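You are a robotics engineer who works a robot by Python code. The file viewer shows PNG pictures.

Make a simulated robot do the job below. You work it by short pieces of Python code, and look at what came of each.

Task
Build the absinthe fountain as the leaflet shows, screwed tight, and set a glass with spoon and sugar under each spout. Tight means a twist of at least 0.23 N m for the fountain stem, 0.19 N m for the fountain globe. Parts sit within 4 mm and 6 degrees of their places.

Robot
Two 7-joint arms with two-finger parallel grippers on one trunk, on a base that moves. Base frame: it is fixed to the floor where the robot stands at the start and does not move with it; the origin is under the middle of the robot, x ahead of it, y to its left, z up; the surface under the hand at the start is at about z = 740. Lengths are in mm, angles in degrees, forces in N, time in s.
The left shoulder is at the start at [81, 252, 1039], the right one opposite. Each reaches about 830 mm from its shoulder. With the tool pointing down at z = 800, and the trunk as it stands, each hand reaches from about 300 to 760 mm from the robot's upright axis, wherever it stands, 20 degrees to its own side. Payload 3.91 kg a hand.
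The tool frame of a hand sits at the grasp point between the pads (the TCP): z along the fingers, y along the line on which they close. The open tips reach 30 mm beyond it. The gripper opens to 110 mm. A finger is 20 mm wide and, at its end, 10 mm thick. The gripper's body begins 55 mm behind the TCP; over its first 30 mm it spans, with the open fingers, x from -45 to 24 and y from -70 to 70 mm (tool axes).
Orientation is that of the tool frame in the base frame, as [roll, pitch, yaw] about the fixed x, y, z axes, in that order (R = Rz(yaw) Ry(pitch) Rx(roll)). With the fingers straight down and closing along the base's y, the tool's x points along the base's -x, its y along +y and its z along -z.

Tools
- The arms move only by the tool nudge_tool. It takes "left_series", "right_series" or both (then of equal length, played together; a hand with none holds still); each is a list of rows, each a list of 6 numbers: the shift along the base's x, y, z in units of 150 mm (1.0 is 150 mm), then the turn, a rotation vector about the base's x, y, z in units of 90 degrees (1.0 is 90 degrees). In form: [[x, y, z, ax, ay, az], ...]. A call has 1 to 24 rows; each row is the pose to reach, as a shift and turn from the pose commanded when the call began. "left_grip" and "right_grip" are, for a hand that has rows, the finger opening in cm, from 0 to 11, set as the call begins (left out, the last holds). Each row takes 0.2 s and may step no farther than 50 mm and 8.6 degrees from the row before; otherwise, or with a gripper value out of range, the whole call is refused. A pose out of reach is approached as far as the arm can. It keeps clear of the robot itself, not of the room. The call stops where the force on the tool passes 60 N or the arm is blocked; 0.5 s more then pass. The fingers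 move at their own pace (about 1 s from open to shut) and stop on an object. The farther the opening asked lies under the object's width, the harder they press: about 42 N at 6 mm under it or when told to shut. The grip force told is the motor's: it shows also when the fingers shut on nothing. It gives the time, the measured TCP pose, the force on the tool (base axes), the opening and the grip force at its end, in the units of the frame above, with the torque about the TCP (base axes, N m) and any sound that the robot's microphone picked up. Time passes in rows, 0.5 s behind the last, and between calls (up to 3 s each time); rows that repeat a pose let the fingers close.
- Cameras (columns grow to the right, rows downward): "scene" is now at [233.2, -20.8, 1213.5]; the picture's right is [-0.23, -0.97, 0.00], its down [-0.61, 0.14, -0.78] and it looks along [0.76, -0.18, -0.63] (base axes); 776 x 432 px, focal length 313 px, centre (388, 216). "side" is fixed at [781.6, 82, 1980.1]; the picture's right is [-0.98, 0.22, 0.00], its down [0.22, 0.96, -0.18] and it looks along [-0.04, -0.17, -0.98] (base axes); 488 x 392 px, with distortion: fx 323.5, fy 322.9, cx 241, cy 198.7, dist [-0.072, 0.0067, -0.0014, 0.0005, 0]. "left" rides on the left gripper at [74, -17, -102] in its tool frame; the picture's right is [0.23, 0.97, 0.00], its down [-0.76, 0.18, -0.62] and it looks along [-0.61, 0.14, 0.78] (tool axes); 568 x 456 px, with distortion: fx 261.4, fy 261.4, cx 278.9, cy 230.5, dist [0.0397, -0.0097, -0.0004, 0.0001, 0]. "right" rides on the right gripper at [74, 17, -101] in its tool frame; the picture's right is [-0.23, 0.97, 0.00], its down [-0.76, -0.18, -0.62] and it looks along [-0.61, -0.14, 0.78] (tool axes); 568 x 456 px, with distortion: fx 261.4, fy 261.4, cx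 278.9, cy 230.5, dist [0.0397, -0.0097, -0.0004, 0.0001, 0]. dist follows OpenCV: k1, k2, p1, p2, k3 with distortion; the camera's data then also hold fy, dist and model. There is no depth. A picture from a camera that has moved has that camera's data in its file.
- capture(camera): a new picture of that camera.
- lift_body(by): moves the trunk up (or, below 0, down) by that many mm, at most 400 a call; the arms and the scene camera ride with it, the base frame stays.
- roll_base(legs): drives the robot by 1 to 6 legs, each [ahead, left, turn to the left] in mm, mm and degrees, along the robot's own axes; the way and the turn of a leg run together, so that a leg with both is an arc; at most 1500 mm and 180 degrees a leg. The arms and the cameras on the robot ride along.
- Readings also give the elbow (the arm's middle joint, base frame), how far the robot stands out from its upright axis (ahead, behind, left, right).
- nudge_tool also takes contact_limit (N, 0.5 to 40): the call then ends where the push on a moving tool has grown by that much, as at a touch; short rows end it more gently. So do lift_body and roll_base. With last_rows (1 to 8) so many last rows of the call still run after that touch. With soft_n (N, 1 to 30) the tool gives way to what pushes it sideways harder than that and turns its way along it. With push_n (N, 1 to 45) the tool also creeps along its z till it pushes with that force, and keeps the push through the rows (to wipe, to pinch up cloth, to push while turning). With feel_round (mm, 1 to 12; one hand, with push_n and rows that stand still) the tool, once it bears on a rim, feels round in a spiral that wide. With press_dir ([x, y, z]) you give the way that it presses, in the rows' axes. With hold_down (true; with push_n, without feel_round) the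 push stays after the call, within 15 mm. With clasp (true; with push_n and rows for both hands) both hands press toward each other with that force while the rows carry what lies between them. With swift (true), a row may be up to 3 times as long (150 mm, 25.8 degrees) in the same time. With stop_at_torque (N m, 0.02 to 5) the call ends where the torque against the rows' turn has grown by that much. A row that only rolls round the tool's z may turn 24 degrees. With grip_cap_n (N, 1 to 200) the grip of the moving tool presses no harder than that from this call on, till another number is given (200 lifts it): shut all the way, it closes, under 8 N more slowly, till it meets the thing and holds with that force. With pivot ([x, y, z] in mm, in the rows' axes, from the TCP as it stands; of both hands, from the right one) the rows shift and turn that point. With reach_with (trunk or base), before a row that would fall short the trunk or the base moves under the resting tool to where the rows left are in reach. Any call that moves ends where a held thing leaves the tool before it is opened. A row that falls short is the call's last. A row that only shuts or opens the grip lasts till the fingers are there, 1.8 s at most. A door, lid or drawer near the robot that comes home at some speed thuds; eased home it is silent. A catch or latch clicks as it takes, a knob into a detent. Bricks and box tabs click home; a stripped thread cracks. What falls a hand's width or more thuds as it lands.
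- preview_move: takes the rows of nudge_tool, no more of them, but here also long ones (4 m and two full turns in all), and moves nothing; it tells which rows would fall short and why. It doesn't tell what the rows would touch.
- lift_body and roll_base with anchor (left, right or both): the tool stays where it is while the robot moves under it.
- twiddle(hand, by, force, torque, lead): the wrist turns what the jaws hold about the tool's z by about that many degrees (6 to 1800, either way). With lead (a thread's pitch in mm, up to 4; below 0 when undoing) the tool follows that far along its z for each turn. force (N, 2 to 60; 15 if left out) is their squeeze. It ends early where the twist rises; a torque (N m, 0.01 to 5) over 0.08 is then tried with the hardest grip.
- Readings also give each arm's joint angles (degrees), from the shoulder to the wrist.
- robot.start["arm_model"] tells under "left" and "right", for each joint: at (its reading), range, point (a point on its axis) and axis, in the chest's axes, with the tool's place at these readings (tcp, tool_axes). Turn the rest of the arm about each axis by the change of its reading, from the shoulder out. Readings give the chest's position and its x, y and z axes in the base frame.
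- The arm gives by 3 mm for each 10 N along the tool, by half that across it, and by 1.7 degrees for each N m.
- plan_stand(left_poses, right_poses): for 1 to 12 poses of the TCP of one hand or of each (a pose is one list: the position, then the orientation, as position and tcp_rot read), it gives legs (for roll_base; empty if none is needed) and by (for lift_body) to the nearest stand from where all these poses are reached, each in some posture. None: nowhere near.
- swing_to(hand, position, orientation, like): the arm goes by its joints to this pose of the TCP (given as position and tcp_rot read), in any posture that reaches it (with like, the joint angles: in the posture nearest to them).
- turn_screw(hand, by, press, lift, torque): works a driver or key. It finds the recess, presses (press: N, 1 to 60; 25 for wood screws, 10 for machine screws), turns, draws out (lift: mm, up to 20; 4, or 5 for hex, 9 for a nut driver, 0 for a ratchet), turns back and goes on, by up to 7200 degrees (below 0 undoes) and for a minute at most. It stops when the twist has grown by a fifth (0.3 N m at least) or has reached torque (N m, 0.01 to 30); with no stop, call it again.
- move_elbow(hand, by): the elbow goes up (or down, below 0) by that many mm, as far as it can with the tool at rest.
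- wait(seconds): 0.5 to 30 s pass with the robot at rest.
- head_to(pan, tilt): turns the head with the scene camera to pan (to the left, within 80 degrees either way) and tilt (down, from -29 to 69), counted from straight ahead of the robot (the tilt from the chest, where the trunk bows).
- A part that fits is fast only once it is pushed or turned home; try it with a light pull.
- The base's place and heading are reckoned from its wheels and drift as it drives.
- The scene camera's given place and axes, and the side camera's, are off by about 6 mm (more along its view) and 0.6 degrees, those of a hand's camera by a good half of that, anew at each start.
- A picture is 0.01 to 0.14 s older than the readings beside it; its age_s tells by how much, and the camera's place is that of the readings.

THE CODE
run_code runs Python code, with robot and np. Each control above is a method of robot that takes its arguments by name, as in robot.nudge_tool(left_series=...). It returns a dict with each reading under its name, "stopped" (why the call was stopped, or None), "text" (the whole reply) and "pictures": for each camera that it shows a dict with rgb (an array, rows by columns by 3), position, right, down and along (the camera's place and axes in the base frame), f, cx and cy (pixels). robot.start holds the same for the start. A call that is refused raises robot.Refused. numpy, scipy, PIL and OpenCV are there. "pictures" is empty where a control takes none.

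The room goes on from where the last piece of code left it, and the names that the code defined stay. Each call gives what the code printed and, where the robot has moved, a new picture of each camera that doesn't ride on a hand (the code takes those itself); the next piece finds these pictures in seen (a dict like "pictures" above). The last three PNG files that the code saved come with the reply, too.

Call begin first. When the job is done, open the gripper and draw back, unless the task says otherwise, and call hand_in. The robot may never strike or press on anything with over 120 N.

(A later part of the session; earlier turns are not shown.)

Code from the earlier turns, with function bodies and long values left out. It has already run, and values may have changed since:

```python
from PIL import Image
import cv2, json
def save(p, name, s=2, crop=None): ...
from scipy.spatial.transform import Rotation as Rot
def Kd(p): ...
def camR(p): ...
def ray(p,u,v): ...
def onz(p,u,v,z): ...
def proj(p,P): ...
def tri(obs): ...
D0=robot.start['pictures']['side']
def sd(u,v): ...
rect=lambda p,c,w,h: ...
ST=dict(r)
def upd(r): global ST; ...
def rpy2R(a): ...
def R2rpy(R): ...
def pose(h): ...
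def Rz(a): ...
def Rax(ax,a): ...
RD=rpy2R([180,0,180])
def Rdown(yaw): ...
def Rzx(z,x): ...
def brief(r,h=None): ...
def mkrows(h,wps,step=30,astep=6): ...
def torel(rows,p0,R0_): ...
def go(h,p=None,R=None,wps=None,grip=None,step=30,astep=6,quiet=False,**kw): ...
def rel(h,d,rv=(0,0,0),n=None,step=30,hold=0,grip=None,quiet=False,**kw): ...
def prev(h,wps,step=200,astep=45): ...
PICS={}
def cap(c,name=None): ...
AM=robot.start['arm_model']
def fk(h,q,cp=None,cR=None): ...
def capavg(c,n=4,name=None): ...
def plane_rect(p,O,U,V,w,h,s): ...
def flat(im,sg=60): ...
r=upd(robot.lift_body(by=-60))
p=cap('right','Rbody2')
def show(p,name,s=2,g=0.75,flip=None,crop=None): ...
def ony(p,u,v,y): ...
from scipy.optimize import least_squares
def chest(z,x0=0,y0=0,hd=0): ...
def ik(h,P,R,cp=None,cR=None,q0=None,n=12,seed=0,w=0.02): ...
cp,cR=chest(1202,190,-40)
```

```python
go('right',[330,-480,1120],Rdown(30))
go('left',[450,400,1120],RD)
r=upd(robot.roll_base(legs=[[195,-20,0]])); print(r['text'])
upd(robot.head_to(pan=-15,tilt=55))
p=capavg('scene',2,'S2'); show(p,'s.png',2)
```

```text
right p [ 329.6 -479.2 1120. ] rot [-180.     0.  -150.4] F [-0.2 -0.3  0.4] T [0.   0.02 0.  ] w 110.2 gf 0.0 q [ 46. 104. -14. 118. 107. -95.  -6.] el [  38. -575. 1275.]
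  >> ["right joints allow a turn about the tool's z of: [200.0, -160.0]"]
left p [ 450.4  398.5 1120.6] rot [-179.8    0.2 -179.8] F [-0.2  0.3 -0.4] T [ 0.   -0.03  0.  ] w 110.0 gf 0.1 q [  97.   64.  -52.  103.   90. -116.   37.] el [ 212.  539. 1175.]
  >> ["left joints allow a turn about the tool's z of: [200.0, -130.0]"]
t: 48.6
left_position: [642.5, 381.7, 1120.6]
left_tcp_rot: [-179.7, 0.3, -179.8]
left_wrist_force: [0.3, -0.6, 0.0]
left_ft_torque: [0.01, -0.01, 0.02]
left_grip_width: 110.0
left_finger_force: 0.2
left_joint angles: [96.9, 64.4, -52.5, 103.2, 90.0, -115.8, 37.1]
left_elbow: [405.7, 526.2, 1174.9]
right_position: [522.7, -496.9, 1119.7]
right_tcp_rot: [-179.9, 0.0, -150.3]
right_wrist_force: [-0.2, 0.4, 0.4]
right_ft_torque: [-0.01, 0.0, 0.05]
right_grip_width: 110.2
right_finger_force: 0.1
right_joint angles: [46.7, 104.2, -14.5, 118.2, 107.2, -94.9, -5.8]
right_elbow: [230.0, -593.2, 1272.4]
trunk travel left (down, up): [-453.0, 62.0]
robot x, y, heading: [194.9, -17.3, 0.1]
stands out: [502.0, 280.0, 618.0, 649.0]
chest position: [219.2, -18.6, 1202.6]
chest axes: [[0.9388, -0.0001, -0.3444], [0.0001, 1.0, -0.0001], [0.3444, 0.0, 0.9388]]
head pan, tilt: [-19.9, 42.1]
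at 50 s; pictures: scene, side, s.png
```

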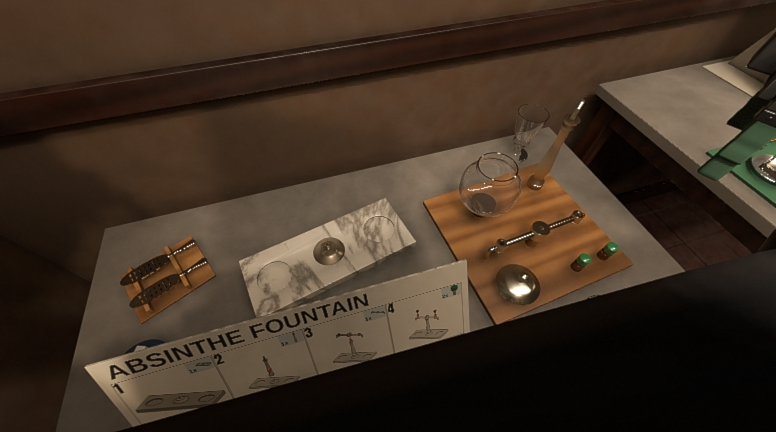

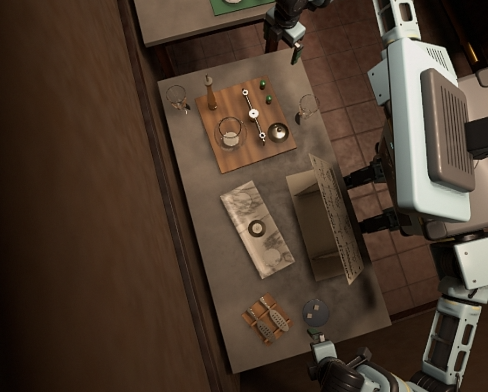

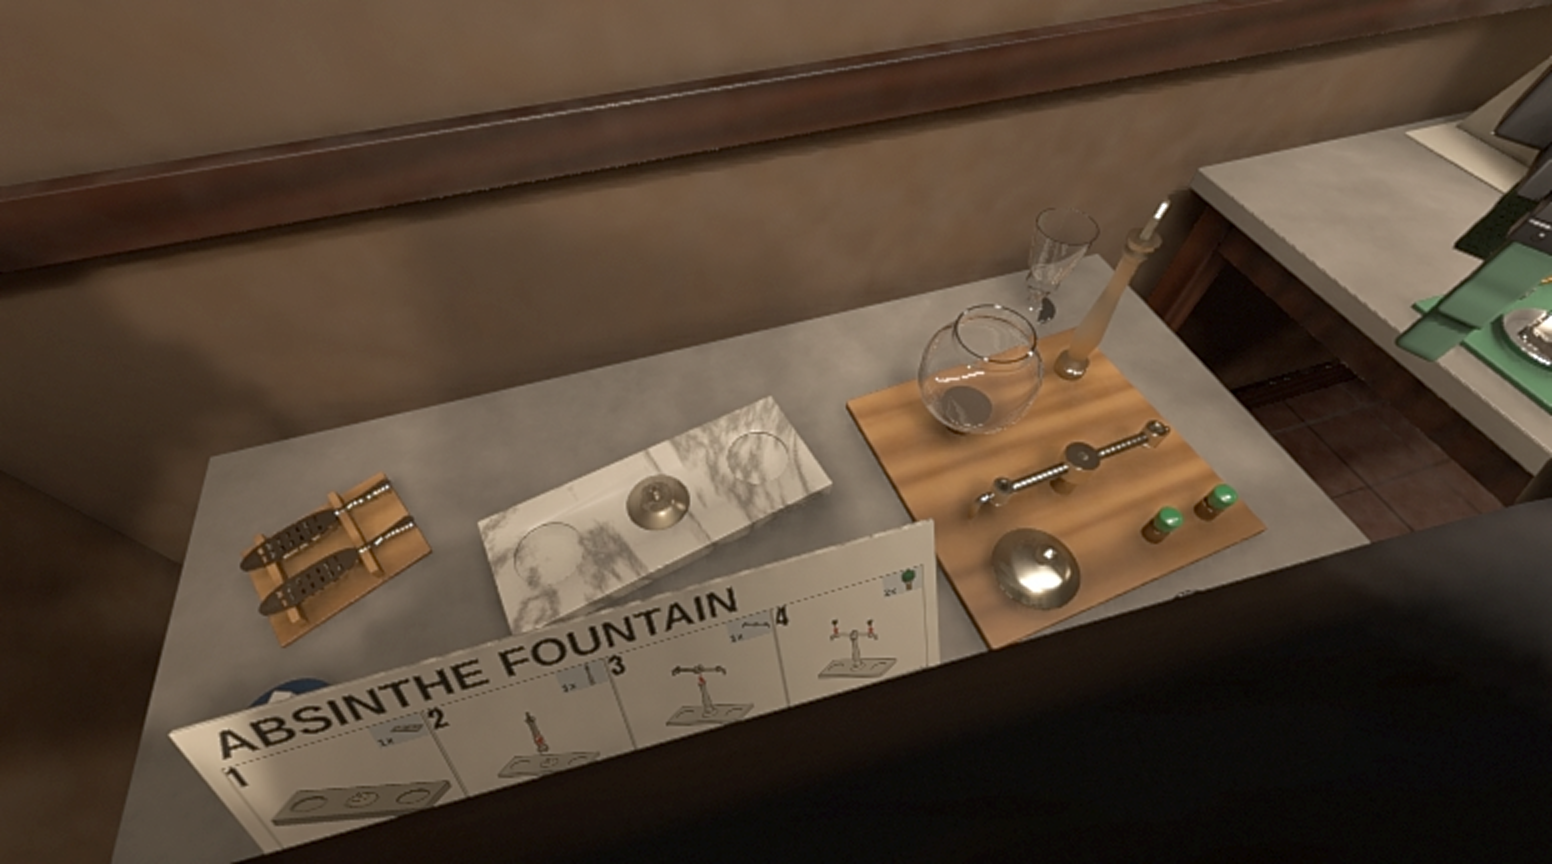

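```python
def settle(h):
    return rel(h,[0,0,0],n=2,quiet=True)
def view(h,P,R,name,n=2,via=None,**kw):
    r=go(h,wps=(via or [])+[(P,R)],step=40,astep=8,**kw)
    if r['stopped']: raise Exception('stopped')
    upd(robot.wait(seconds=0.5))
    return capavg(h,n,name)
def mosaic(ps,name,cols=2,s=1.5,g=0.8,h=300):
    ims=[cv2.resize((255*(p['rgb'][:h]/255.)**g).astype(np.uint8),None,fx=s,fy=s,interpolation=cv2.INTER_CUBIC) for p in ps]
    while len(ims)%cols: ims.append(np.zeros_like(ims[0]))
    Image.fromarray(np.vstack([np.hstack(ims[i:i+cols]) for i in range(0,len(ims),cols)])).save(name)
W=[([660,-120,1100],Rdown(45)),([690,-20,1000],Rdown(0)),([700,-60,920],Rdown(60)),([720,-40,950],Rdown(90)),([740,-50,1000],Rdown(135)),([730,-20,1000],Rdown(180))]
prev('right',W,step=150,astep=45)
```

```text
every row is in reach
at 50 s; pictures: scene, side
```

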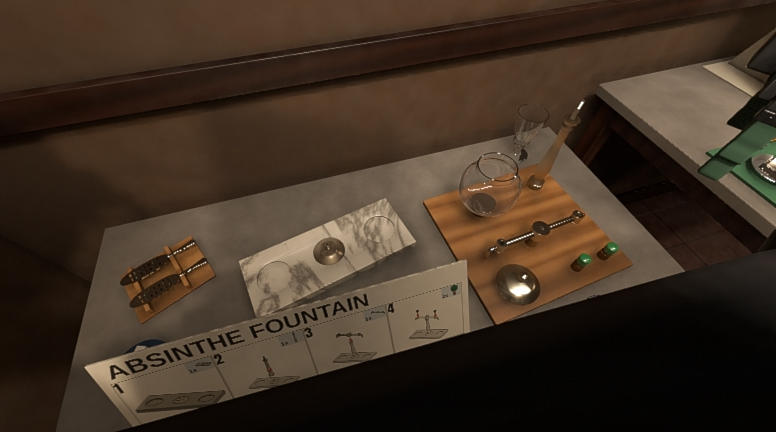

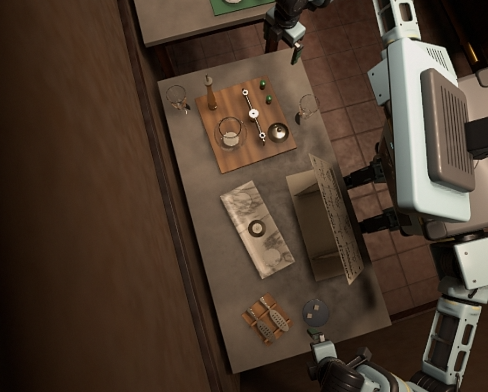

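```python
for i,(P,R) in enumerate(W):
    q=view('right',P,R,'Rb%d'%i); print(ST['chest position'], q['tR'].T@(q['position']-q['tp']), (camR(q)@q['tR']).round(3).ravel())
mosaic([PICS['Rb%d'%i] for i in range(6)],'m.png')
```

```text
right p [ 659.1 -119.  1100.6] rot [ 179.9    0.  -135. ] F [ 0.3 -0.5 -0.5] T [0.01 0.01 0.04] w 110.2 gf 0.1 q [128.  28. -96. 100. 106. -90.  26.] el [ 532. -398. 1285.]
  >> ["right joints allow a turn about the tool's z of: [150.0, -200.0]"]
[221.6, -18.2, 1200.7] [  73.54   17.43 -101.17] [-0.23  0.97 -0.   -0.76 -0.18 -0.62 -0.61 -0.14  0.78]
right p [689.4 -19.9 999.5] rot [-179.9   -0.1 -180. ] F [ 0.2  0.1 -1. ] T [0.02 0.01 0.01] w 110.2 gf 0.0 q [ 119.   10. -104.   84.  100.  -79.   72.] el [ 568. -297. 1246.]
  >> ["right joints allow a turn about the tool's z of: [100.0, -240.0]"]
[218.9, -18.0, 1202.8] [  73.   18. -101.] [-0.22  0.97  0.   -0.76 -0.17 -0.62 -0.61 -0.14  0.78]
right p [700.1 -60.1 920.7] rot [ 179.7    0.1 -119.8] F [-0.3 -0.2  0. ] T [ 0.    0.02 -0.04] w 110.2 gf 0.1 q [ 112.   15. -106.   84.   93.  -74.    9.] el [ 567. -324. 1193.]
  >> ["right joints allow a turn about the tool's z of: [160.0, -180.0]"]
[220.0, -18.6, 1202.4] [  73.74   16.44 -102.54] [-0.23  0.97  0.   -0.76 -0.18 -0.62 -0.61 -0.14  0.78]
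right p [721.2 -39.7 951.5] rot [-180.    0.  -90.] F [-0.3 -0.1 -0.9] T [ 0.01 -0.03 -0.01] w 110.2 gf 0.1 q [ 113.   10. -104.   77.   96.  -78.  -24.] el [ 569. -302. 1202.]
  >> ["right joints allow a turn about the tool's z of: [200.0, -140.0]"]
[220.0, -18.6, 1202.4] [  74.36   17.54 -101.1 ] [-0.23  0.97  0.   -0.76 -0.18 -0.62 -0.61 -0.14  0.78]
right p [740.2 -49.3 999.6] rot [-179.9    0.1  -44.9] F [ 0.2 -0.5  0.1] T [-0.01  0.    0.01] w 110.2 gf 0.1 q [116.  12. -99.  74.  97. -84. -73.] el [ 570. -308. 1219.]
  >> ["right joints allow a turn about the tool's z of: [250.0, -100.0]"]
[220.1, -17.6, 1202.2] [ 74.04  17.51 -99.82] [-0.23  0.97  0.   -0.76 -0.18 -0.62 -0.6  -0.14  0.78]
right p [729.9 -20.1 998.7] rot [180.   -0.1   0.1] F [-0.7  0.3 -0.4] T [-0.02  0.03  0.01] w 110.2 gf 0.2 q [ 114.    8.  -98.   73.   96.  -84. -115.] el [ 572. -284. 1216.]
  >> ["right joints allow a turn about the tool's z of: [290.0, -50.0]"]
[220.0, -18.0, 1204.9] [  73.38   18.32 -101.6 ] [-0.23  0.97  0.   -0.76 -0.18 -0.62 -0.6  -0.14  0.78]
at 66 s; pictures: scene, side, m.png
```

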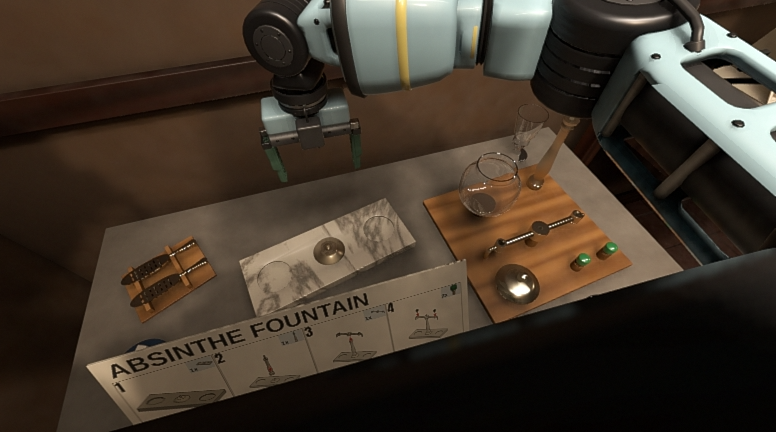

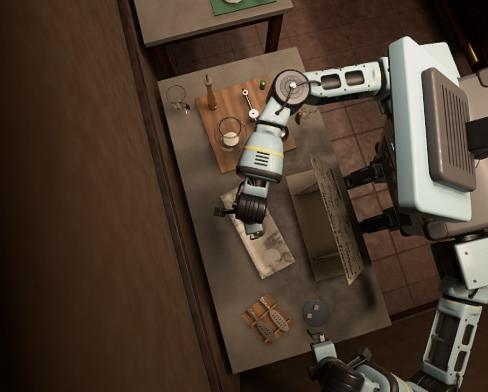

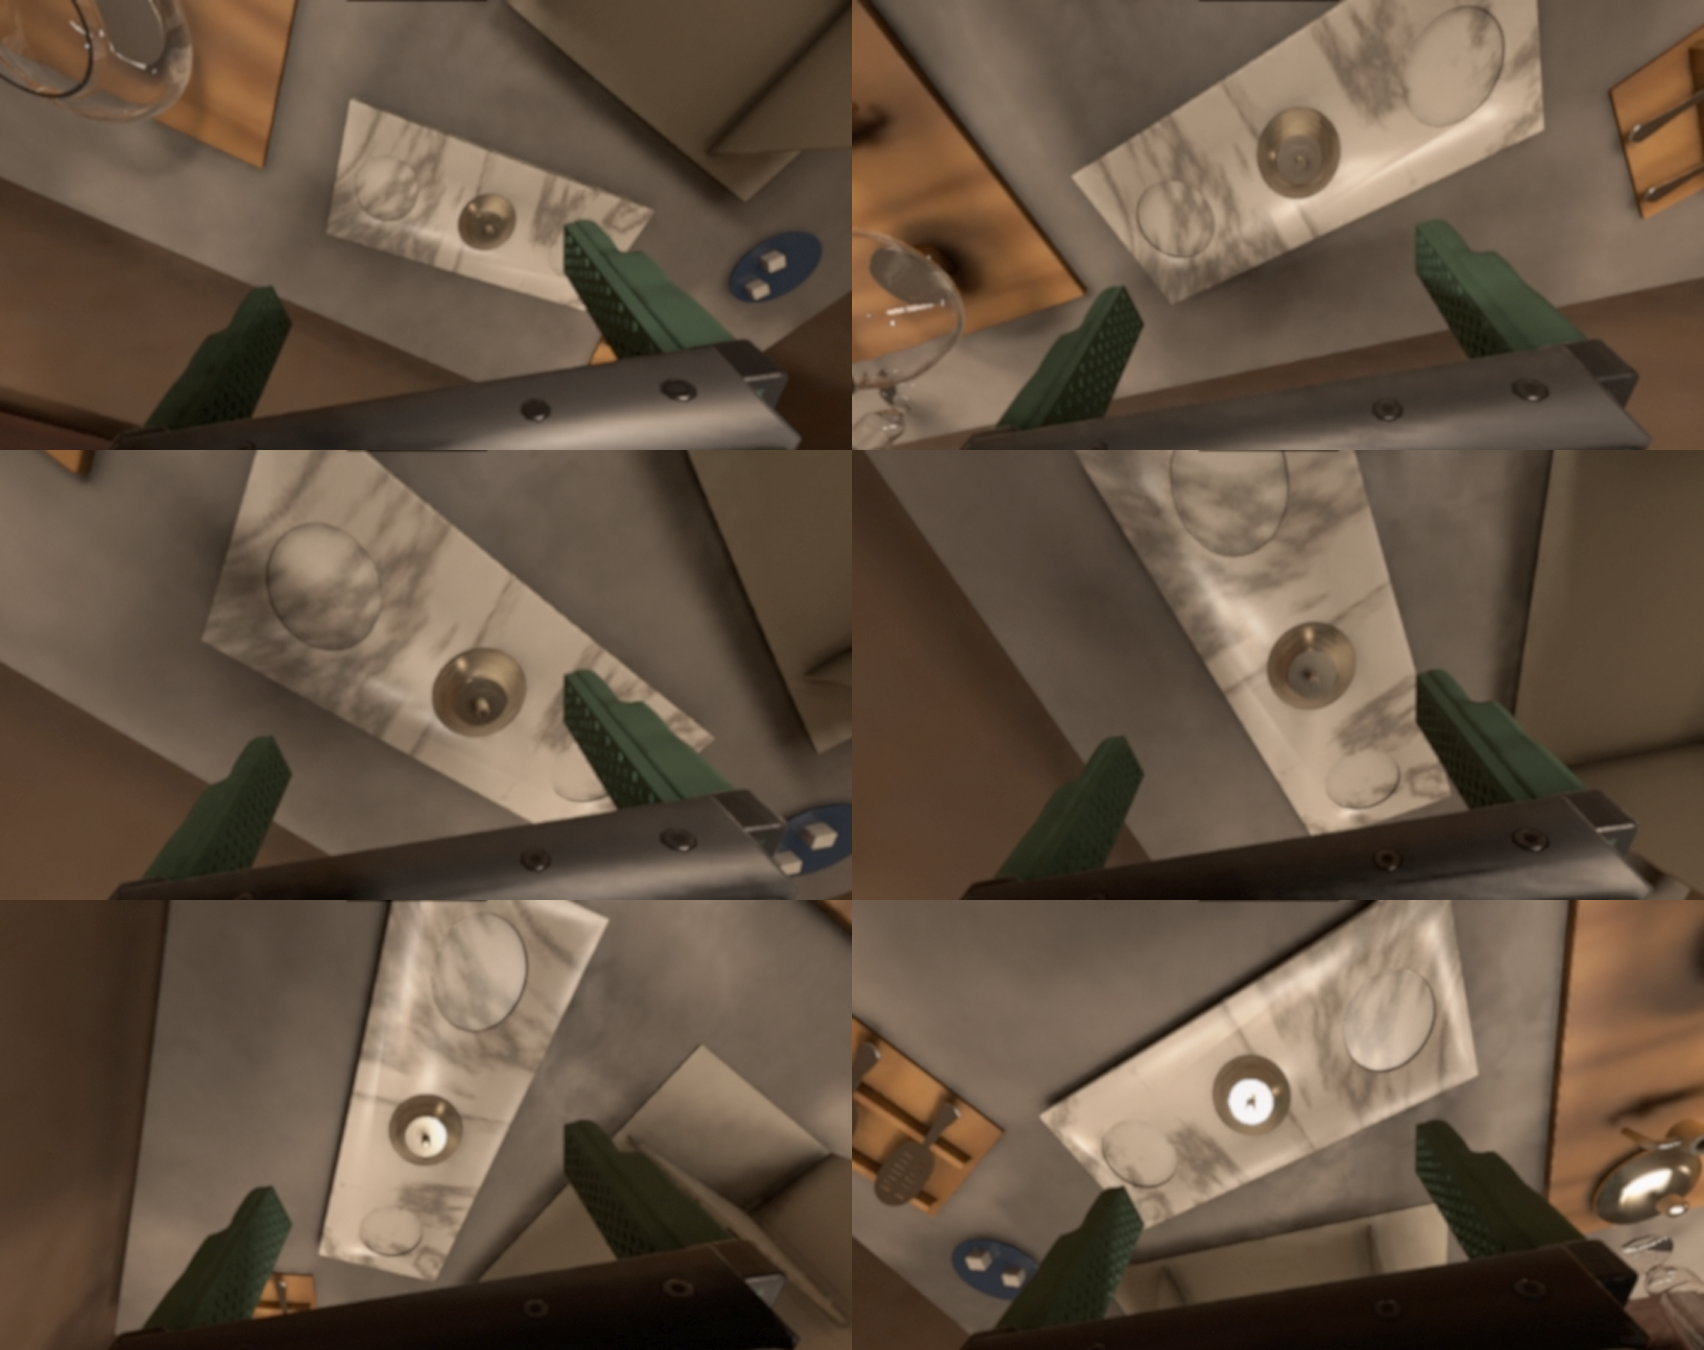

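```python
for i in range(4):
    r=upd(robot.wait(seconds=0.5)); c=robot.capture(camera='right')
    q=c['pictures']['right']
    print(r['t'],r['right_position'],r['right_tcp_rot'],r['chest position'],q['position'],q['along'].round(4).tolist(), c.get('right_position'), c.get('t'))
print(c['text'])
```

```text
67.0 [729.9, -20.4, 999.0] [-179.9, -0.1, -0.1] [220.0, -18.0, 1204.9] [ 803.2  -39.  1100.8] [-0.6033, 0.1446, -0.7843] None None
67.5 [729.9, -20.4, 999.0] [-179.9, -0.1, -0.1] [220.0, -18.0, 1204.9] [ 803.2  -39.  1100.8] [-0.6033, 0.1446, -0.7843] None None
68.0 [729.9, -20.4, 999.0] [-179.9, -0.1, -0.1] [220.0, -18.0, 1204.9] [ 803.2  -39.  1100.8] [-0.6033, 0.1446, -0.7843] None None
68.5 [729.9, -20.4, 999.0] [-179.9, -0.1, -0.1] [220.0, -18.0, 1204.9] [ 803.1  -38.9 1100.8] [-0.6033, 0.1446, -0.7843] None None
taken
at 69 s; pictures: scene, side
```

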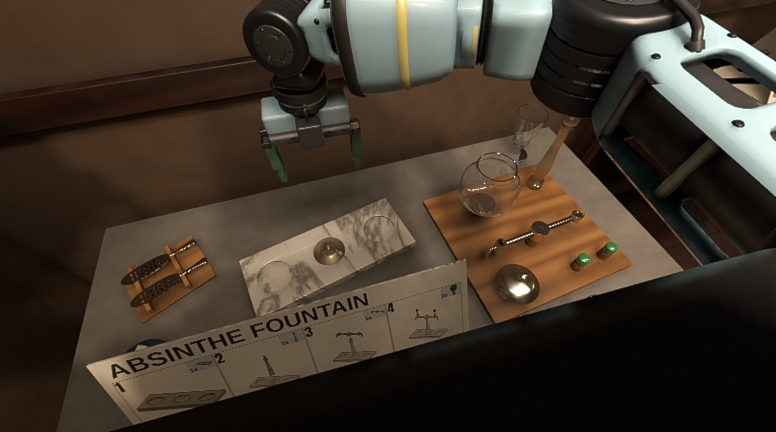

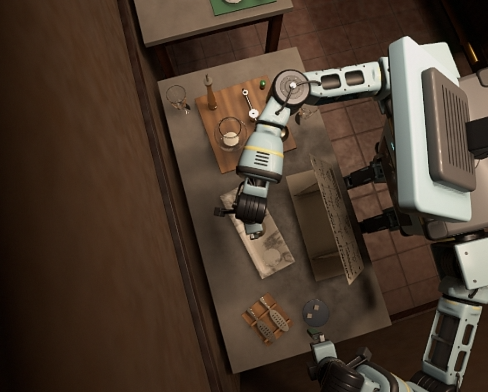

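```python
def Rtilt(yaw,tilt,roll=0):
    # tool z leans by tilt toward heading yaw (camera behind/below); roll about tool z
    return Rz(yaw)@Rax([0,1,0],-tilt)@RD@Rz(roll)
W2=[([720,-120,940],Rtilt(90,30)),([700,-110,980],Rtilt(90,0)),([690,-20,960],Rtilt(0,-15))]
prev('right',[([720,-60,1000],Rdown(90))]+W2[:2],step=150,astep=45)
view('right',*W2[0],'Rb6',via=[([720,-60,1000],Rdown(90))])
view('right',[700,-60,930],Rax([1,0,0],30)@Rdown(20),'Rb7')
view('right',[700,-40,870],Rdown(75),'Rb8')
view('right',[720,-80,1020],Rtilt(90,-12),'Rb9')
mosaic([PICS['Rb%d'%i] for i in range(6,10)],'m.png')
```

```text
every row is in reach
right p [ 719.6 -120.6  940.6] rot [179.9  30.  -89.9] F [-0.1  0.5  0.4] T [ 0.01 -0.01 -0.01] w 110.2 gf 0.1 q [102.  37. -93.  91. 103. -59. -43.] el [ 521. -446. 1151.]
  >> ["right joints allow a turn about the tool's z of: [250.0, -130.0]"]
right p [699.4 -60.5 929. ] rot [ 151.7   10.  -162.4] F [ 0.3 -0.9  0.3] T [-0.05  0.   -0.02] w 110.2 gf 0.1 q [ 105.   30. -101.   93.  101.  -51.   36.] el [ 543. -408. 1165.]
  >> ["right joints allow a turn about the tool's z of: [140.0, -210.0]"]
right p [699.8 -38.8 870.1] rot [-179.6    0.  -104.7] F [-0.6 -0.1  0.1] T [ 0.02 -0.03  0.  ] w 110.2 gf 0.1 q [ 108.   10. -111.   79.   91.  -69.   -6.] el [ 571. -297. 1169.]
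  >> ["right joints allow a turn about the tool's z of: [180.0, -160.0]"]
right p [ 721.7  -80.8 1019.5] rot [179.8 -11.9 -89.9] F [ 0.7 -0.8  0.1] T [-0.03 -0.01  0.  ] w 110.2 gf 0.1 q [ 122.   10. -107.   78.  100.  -89.  -25.] el [ 563. -299. 1258.]
  >> ["right joints allow a turn about the tool's z of: [200.0, -140.0]"]
at 80 s; pictures: scene, side, m.png
```

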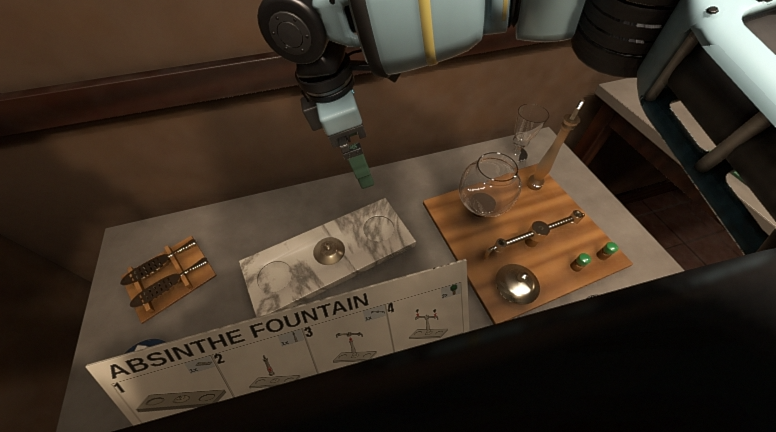

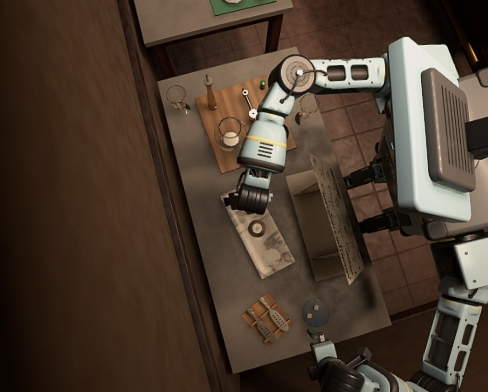

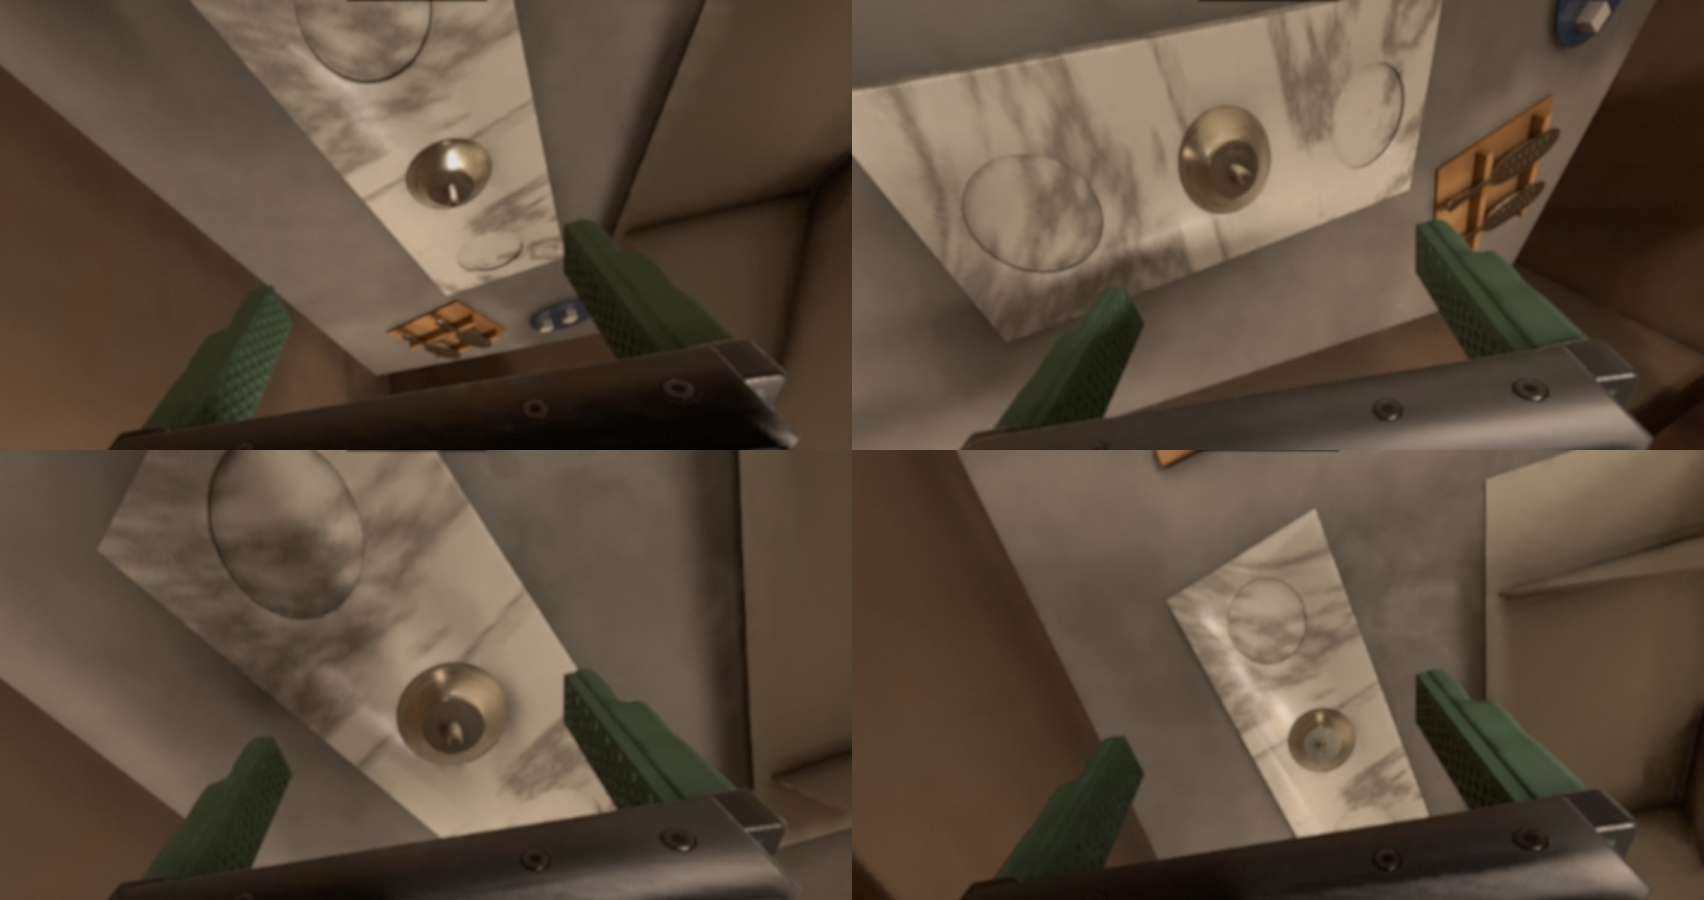

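```python
go('right',wps=[([700,-120,1120],Rdown(45)),([580,-420,1120],Rdown(0))],step=40,astep=8)
WL=[([660,150,1100],Rdown(-45)),([690,30,1000],Rdown(0)),([690,60,920],Rdown(-60)),([700,30,950],Rdown(-90)),([730,40,1000],Rdown(-135)),([730,10,1000],Rdown(-180))]
prev('left',WL,step=150,astep=45)
```

```text
right p [ 579.8 -420.2 1118.9] rot [ 180.     0.2 -179.9] F [0.  0.  0.2] T [-0.01  0.03  0.05] w 110.2 gf 0.0 q [ 145.   77. -108.  116.  104. -101.   39.] el [ 326. -589. 1240.]
  >> ["right joints allow a turn about the tool's z of: [130.0, -210.0]"]
left hand would fall short: row 11 (row 11: joint 3, 7 at its end (1 is at the shoulder); short by 3.0 mm and 51.0 degrees; another posture of the arm reaches the last pose; with reach_with the robot looks for a place from which the rows are in reach)
at 83 s; pictures: scene, side
```

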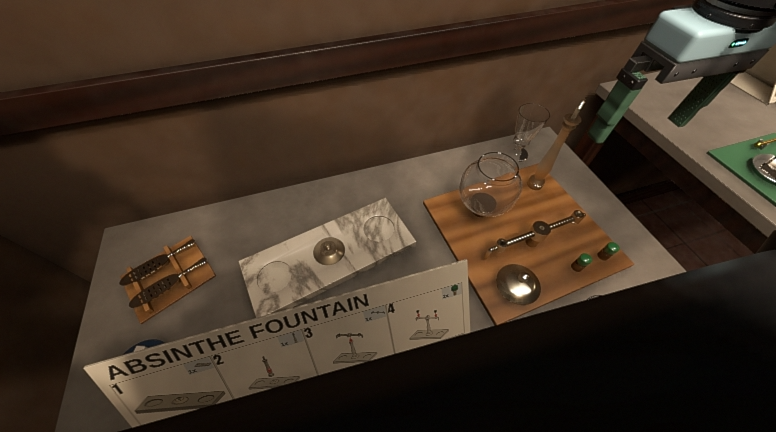

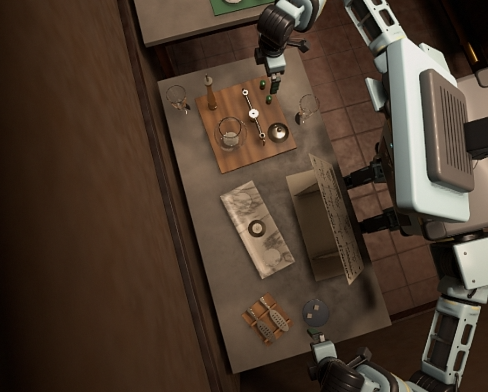

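```python
view('left',*WL[0],'Lb0')
r=upd(robot.move_elbow(hand='left',by=80)); brief(r,'left')
view('left',*WL[1],'Lb1')
```

```text
left p [ 660.2  147.6 1099.6] rot [179.9  -0.1 135. ] F [1.1 0.  0.4] T [0.01 0.02 0.03] w 110.0 gf 0.0 q [ 113.   38.  -78.  104.   96. -103.   23.] el [ 518.  413. 1218.]
  >> ["left joints allow a turn about the tool's z of: [190.0, -150.0]"]
left p [ 660.9  148.  1098. ] rot [179.9  -0.1 135. ] F [ 0.2 -0.2  0.2] T [-0.05  0.02  0.  ] w 110.0 gf 0.1 q [ 130.   38. -101.  104.  106.  -88.   20.] el [ 504.  413. 1290.]
left p [689.1  28.8 999.7] rot [ 179.9    0.3 -179.7] F [-0.4  0.  -1. ] T [0.01 0.02 0.01] w 110.0 gf 0.0 q [ 122.   17. -107.   90.  101.  -76.   71.] el [ 560.  304. 1257.]
  >> ["left joints allow a turn about the tool's z of: [240.0, -120.0]"]
at 89 s; pictures: scene, side
```

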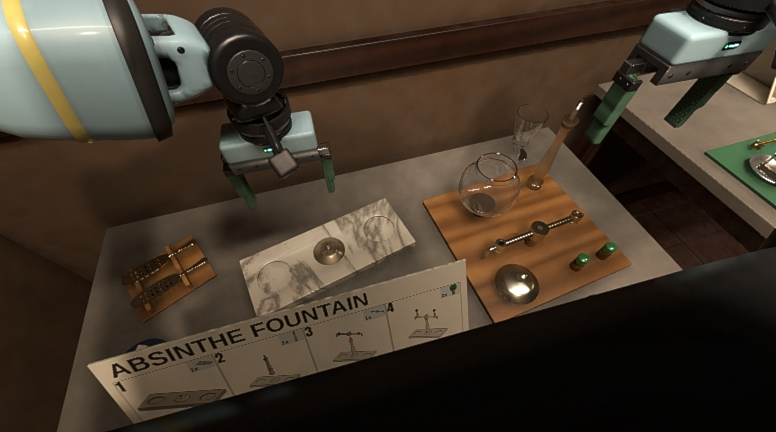

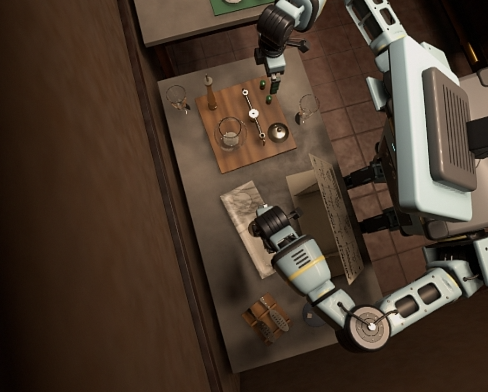

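```python
for i in range(2,6): view('left',*WL[i],'Lb%d'%i)
view('left',[690,110,940],Rtilt(-80,30),'Lb6',via=[([700,60,1000],Rdown(-90))])
view('left',[690,50,930],Rax([1,0,0],-30)@Rdown(-20),'Lb7')
view('left',[690,20,870],Rdown(-75),'Lb8')
view('left',[700,60,1020],Rtilt(-90,-12),'Lb9')
mosaic([PICS['Lb%d'%i] for i in range(6)],'m.png');mosaic([PICS['Lb%d'%i] for i in range(6,10)],'m2.png')
```

```text
left p [691.6  58.3 921.1] rot [180.   -0.1 120.1] F [-0.4  0.2  1. ] T [-0.01  0.04 -0.02] w 110.0 gf 0.1 q [ 115.   20. -111.   91.   94.  -71.    9.] el [ 560.  322. 1210.]
  >> ["left joints allow a turn about the tool's z of: [180.0, -160.0]"]
left p [701.   31.5 949.7] rot [-179.9    0.    90.1] F [0.3 0.4 0. ] T [0.   0.02 0.01] w 110.0 gf 0.1 q [ 116.   16. -107.   86.   97.  -75.  -21.] el [ 564.  297. 1217.]
  >> ["left joints allow a turn about the tool's z of: [150.0, -210.0]"]
left p [ 729.5   39.7 1000.6] rot [179.9   0.   44.6] F [-0.7 -0.1 -0.1] T [-0.02 -0.02 -0.01] w 110.0 gf 0.0 q [ 118.   16. -102.   81.   99.  -81.  -72.] el [ 562.  298. 1234.]
  >> ["left joints allow a turn about the tool's z of: [100.0, -250.0]"]
left p [728.6   9.5 999.4] rot [179.8  -0.5  -0.3] F [-0.3 -0.6 -0.3] T [-0.01  0.02 -0.03] w 110.0 gf 0.0 q [ 117.   12. -101.   77.   98.  -82. -116.] el [ 568.  272. 1228.]
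  >> ["left joints allow a turn about the tool's z of: [50.0, -300.0]"]
left p [688.3 111.9 941.3] rot [179.8  30.3  99.5] F [0.  0.3 0.1] T [ 0.   -0.01  0.  ] w 110.0 gf 0.0 q [ 106.   45. -101.  103.   98.  -50.  -27.] el [ 497.  445. 1174.]
  >> ["left joints allow a turn about the tool's z of: [140.0, -230.0]"]
left p [693.2  49.  929.9] rot [-151.4    9.6  163. ] F [-0.1 -0.1  0.2] T [ 0.01 -0.01  0.01] w 110.0 gf 0.0 q [ 108.   34. -104.   96.  104.  -49.   35.] el [ 530.  393. 1177.]
  >> ["left joints allow a turn about the tool's z of: [200.0, -170.0]"]
left p [689.5  19.1 869.3] rot [179.9   0.1 104.9] F [-0.1 -0.9 -0.1] T [-0.02  0.    0.  ] w 110.0 gf 0.1 q [ 109.   12. -113.   84.   92.  -67.   -4.] el [ 568.  279. 1179.]
  >> ["left joints allow a turn about the tool's z of: [160.0, -190.0]"]
left p [ 699.6   60.6 1021.4] rot [-179.8  -12.3   89.9] F [0.3 0.6 0.6] T [0.   0.01 0.02] w 110.0 gf 0.1 q [ 126.   14. -109.   86.  102.  -88.  -22.] el [ 558.  286. 1272.]
  >> ["left joints allow a turn about the tool's z of: [150.0, -210.0]"]
at 109 s; pictures: scene, side, m.png, m2.png
```

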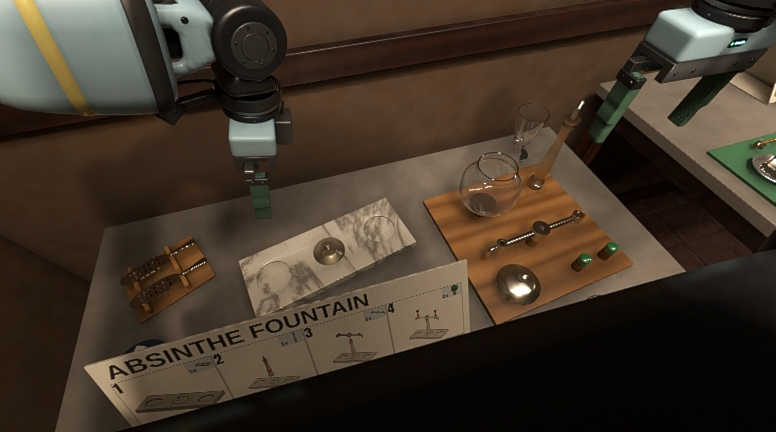

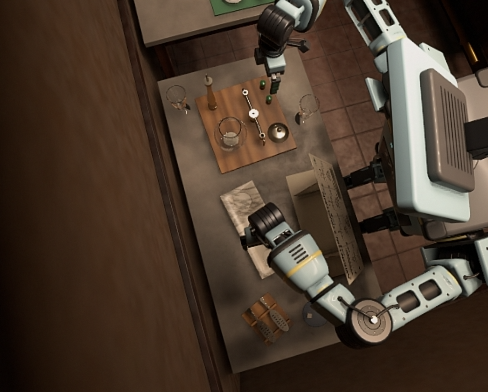

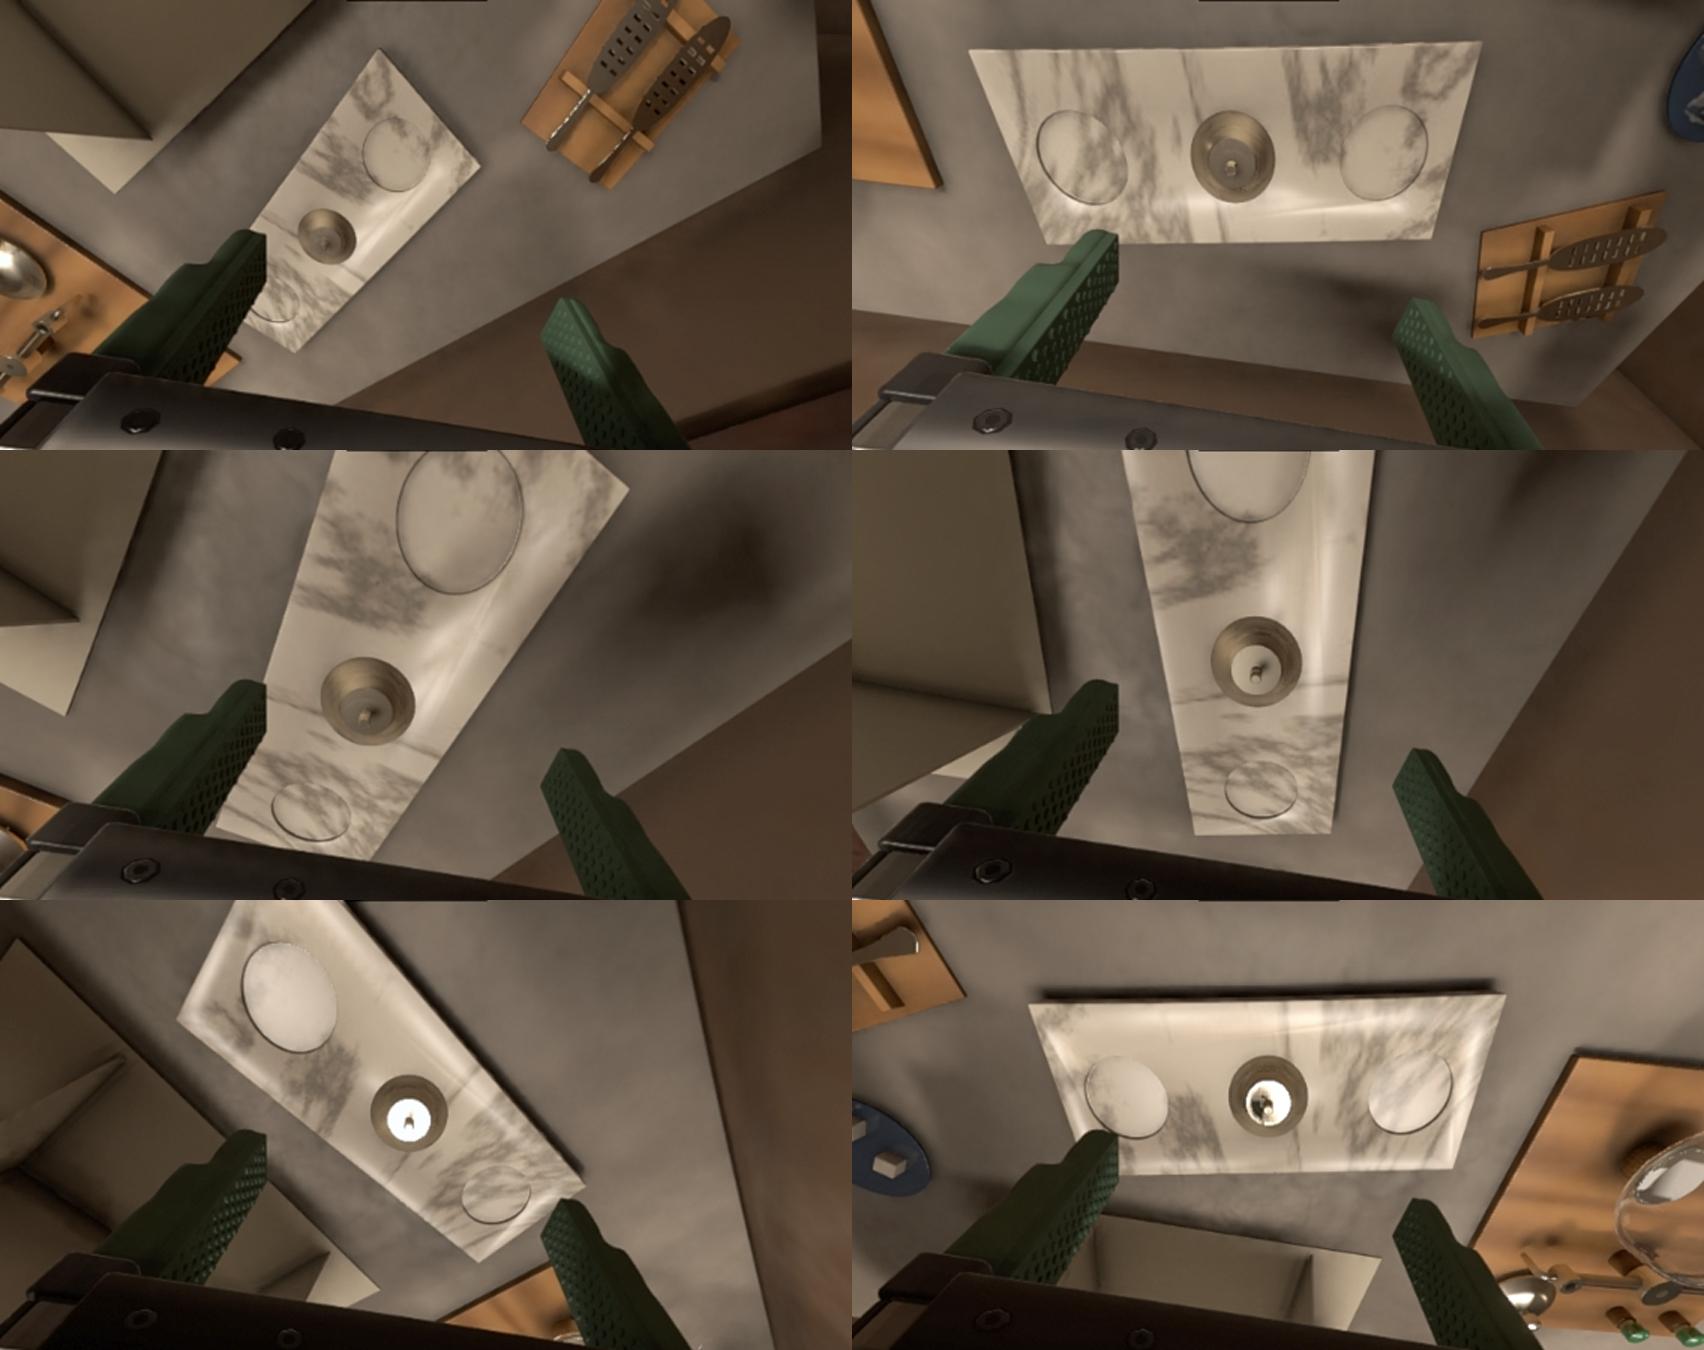

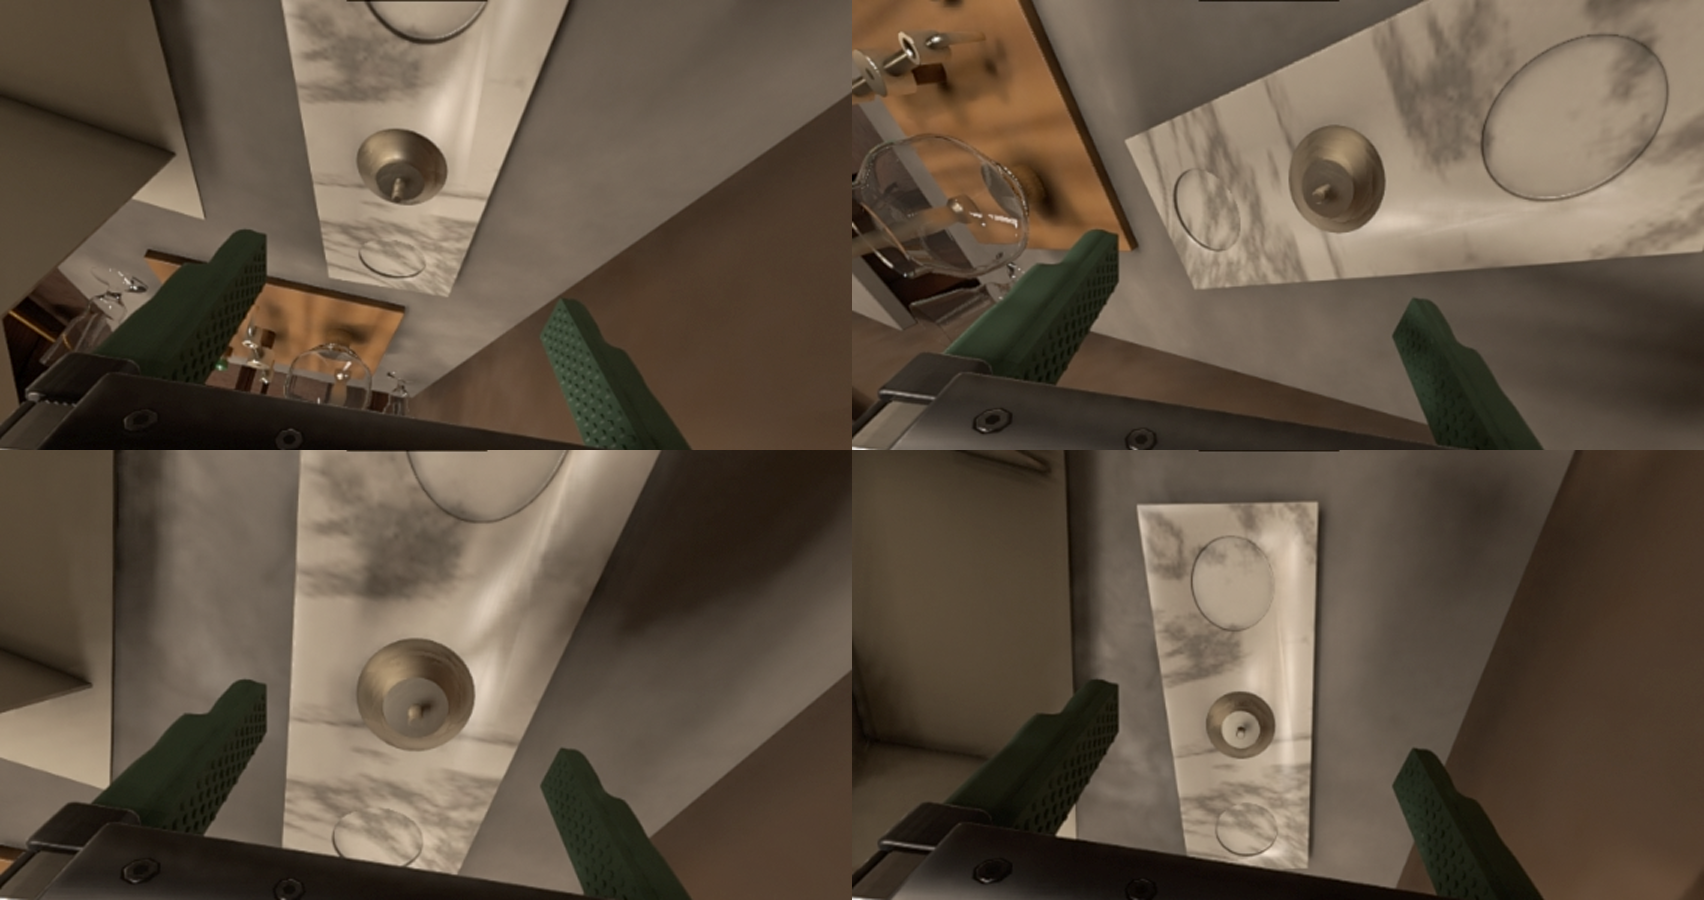

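```python
from scipy.ndimage import map_coordinates, gaussian_filter
CAL={'left':np.zeros(6),'right':np.zeros(6),'scene':np.zeros(6),'side':np.zeros(6)}
def corr(p,c=None,extra=None):
    c=CAL[p['cam']] if c is None else c
    if extra is not None: c=c+extra
    R=camR(p); u,_,vt=np.linalg.svd(R); R=u@vt
    q=dict(p); q['position']=np.array(p['position'])+R.T@c[:3]
    R2=Rot.from_rotvec(np.radians(c[3:])).as_matrix()@R
    q['right'],q['down'],q['along']=R2; return q
def fproj(p,P):
    P=np.atleast_2d(np.array(P,float)); K,d=Kd(p); c=(P-p['position'])@camR(p).T
    x=c[:,0]/c[:,2];y=c[:,1]/c[:,2]; r2=x*x+y*y; k=1+d[0]*r2+d[1]*r2*r2
    return np.c_[K[0,0]*(x*k+2*d[2]*x*y+d[3]*(r2+2*x*x))+K[0,2],K[1,1]*(y*k+d[2]*(r2+2*y*y)+2*d[3]*x*y)+K[1,2]]
man={'Lb0':dict(FL=(378,48),BL=(480,166),BR=(293,352)),'Lb1':dict(FR=(969,50),FL=(1481,42),BL=(1433,238),BR=(1047,245)),'Lb2':dict(BL=(629,488)),'Lb3':dict(FR=(1196,835),BR=(1331,833)),'Lb4':dict(FL=(177,1018),FR=(479,1262),BR=(585,1186)),'Lb5':dict(BL=(1029,1004),BR=(1506,994),FR=(1452,1168)),'Lb6':dict(FR=(330,278),BR=(448,296)),'Lb7':dict(FR=(1125,141),BR=(1196,289)),'Lb9':dict(FL=(1137,505),BL=(1318,502),BR=(1308,868)),
'Rb0':dict(FR=(351,99),BR=(327,233),FL=(655,210)),'Rb1':dict(FR=(1072,176),BR=(1172,304),BL=(1544,129)),'Rb2':dict(BR=(202,639),FL=(714,739)),'Rb3':dict(FL=(1450,797),BL=(1312,835)),'Rb4':dict(FR=(608,918),BL=(320,1254),FL=(436,1281)),'Rb5':dict(BL=(1039,1114),FR=(1478,1074)),'Rb6':dict(BL=(447,296)),'Rb7':dict(BR=(1006,342),BL=(1410,190)),'Rb8':dict(BR=(97,549)),'Rb9':dict(FR=(1315,509),BR=(1167,599))}
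def bp(b,a,c,z=0):  # a along long axis (left +), c toward back
    a=np.atleast_1d(a)*1.;c=np.atleast_1d(c)*1.;a,c=np.broadcast_arrays(a,c)
    return np.c_[c,a,np.zeros_like(a)+z]@Rz(b[3]).T+b[:3]
sg=dict(FL=(1,-1),BL=(1,1),FR=(-1,-1),BR=(-1,1))
def res(x):
    b=x[:6]; o=[]
    for n,d in man.items():
        q=corr(PICS[n],x[6:12] if n[0]=='L' else x[12:18])
        for k,(u,v) in d.items():
            o+=list(fproj(q,bp(b,sg[k][0]*b[4]/2,sg[k][1]*b[5]/2))[0]-[((u%852)+.5)/1.5-.5,((v%450)+.5)/1.5-.5])
    return np.r_[o,x[6:9]/4*.5,x[9:12]/.4*.5,x[12:15]/4*.5,x[15:18]/.4*.5]
s=least_squares(res,np.r_[700,-10,760,14.6,350,140,np.zeros(12)],loss='soft_l1'); X=s.x
print(X, np.sqrt(np.mean(s.fun[:-12]**2))); print(s.fun[:-12].reshape(-1,2).T)
```

```text
[699.21   2.8  761.71  14.02 349.16 138.49   1.61   0.89  -2.71  -0.25   0.04  -0.15   2.35   6.39  -4.1   -0.3    0.09   0.34] 0.8981636567170966
[[ 0.82  0.07  1.86 -0.53  0.52 -1.6  -0.07  1.21 -0.05 -0.03 -0.29  0.46  1.45 -0.21 -1.17 -0.36  0.53  0.75  0.82  0.03 -1.17 -1.23 -0.87 -0.15 -0.19 -0.09
   0.17 -0.19 -0.08  1.2   0.11 -0.57  2.26  0.98 -0.31 -1.15  0.65  0.19 -0.26  2.53 -0.65 -1.01 -0.97 -0.33]
 [ 1.89  1.15  0.97  0.07 -0.64 -0.13 -1.03  0.28 -0.18  0.1   0.04 -0.04 -0.64  0.81  0.7   0.27 -0.96 -0.14 -0.67 -0.94 -0.41  0.17 -0.03  0.36 -0.34  0.96
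  -0.3  -0.43  0.06  1.05  0.23 -1.53  3.97 -0.52 -0.22  0.16  0.53  0.13 -0.72 -0.12  0.67 -0.39 -0.55  0.19]]
at 109 s; pictures: none, as the robot has not moved
```

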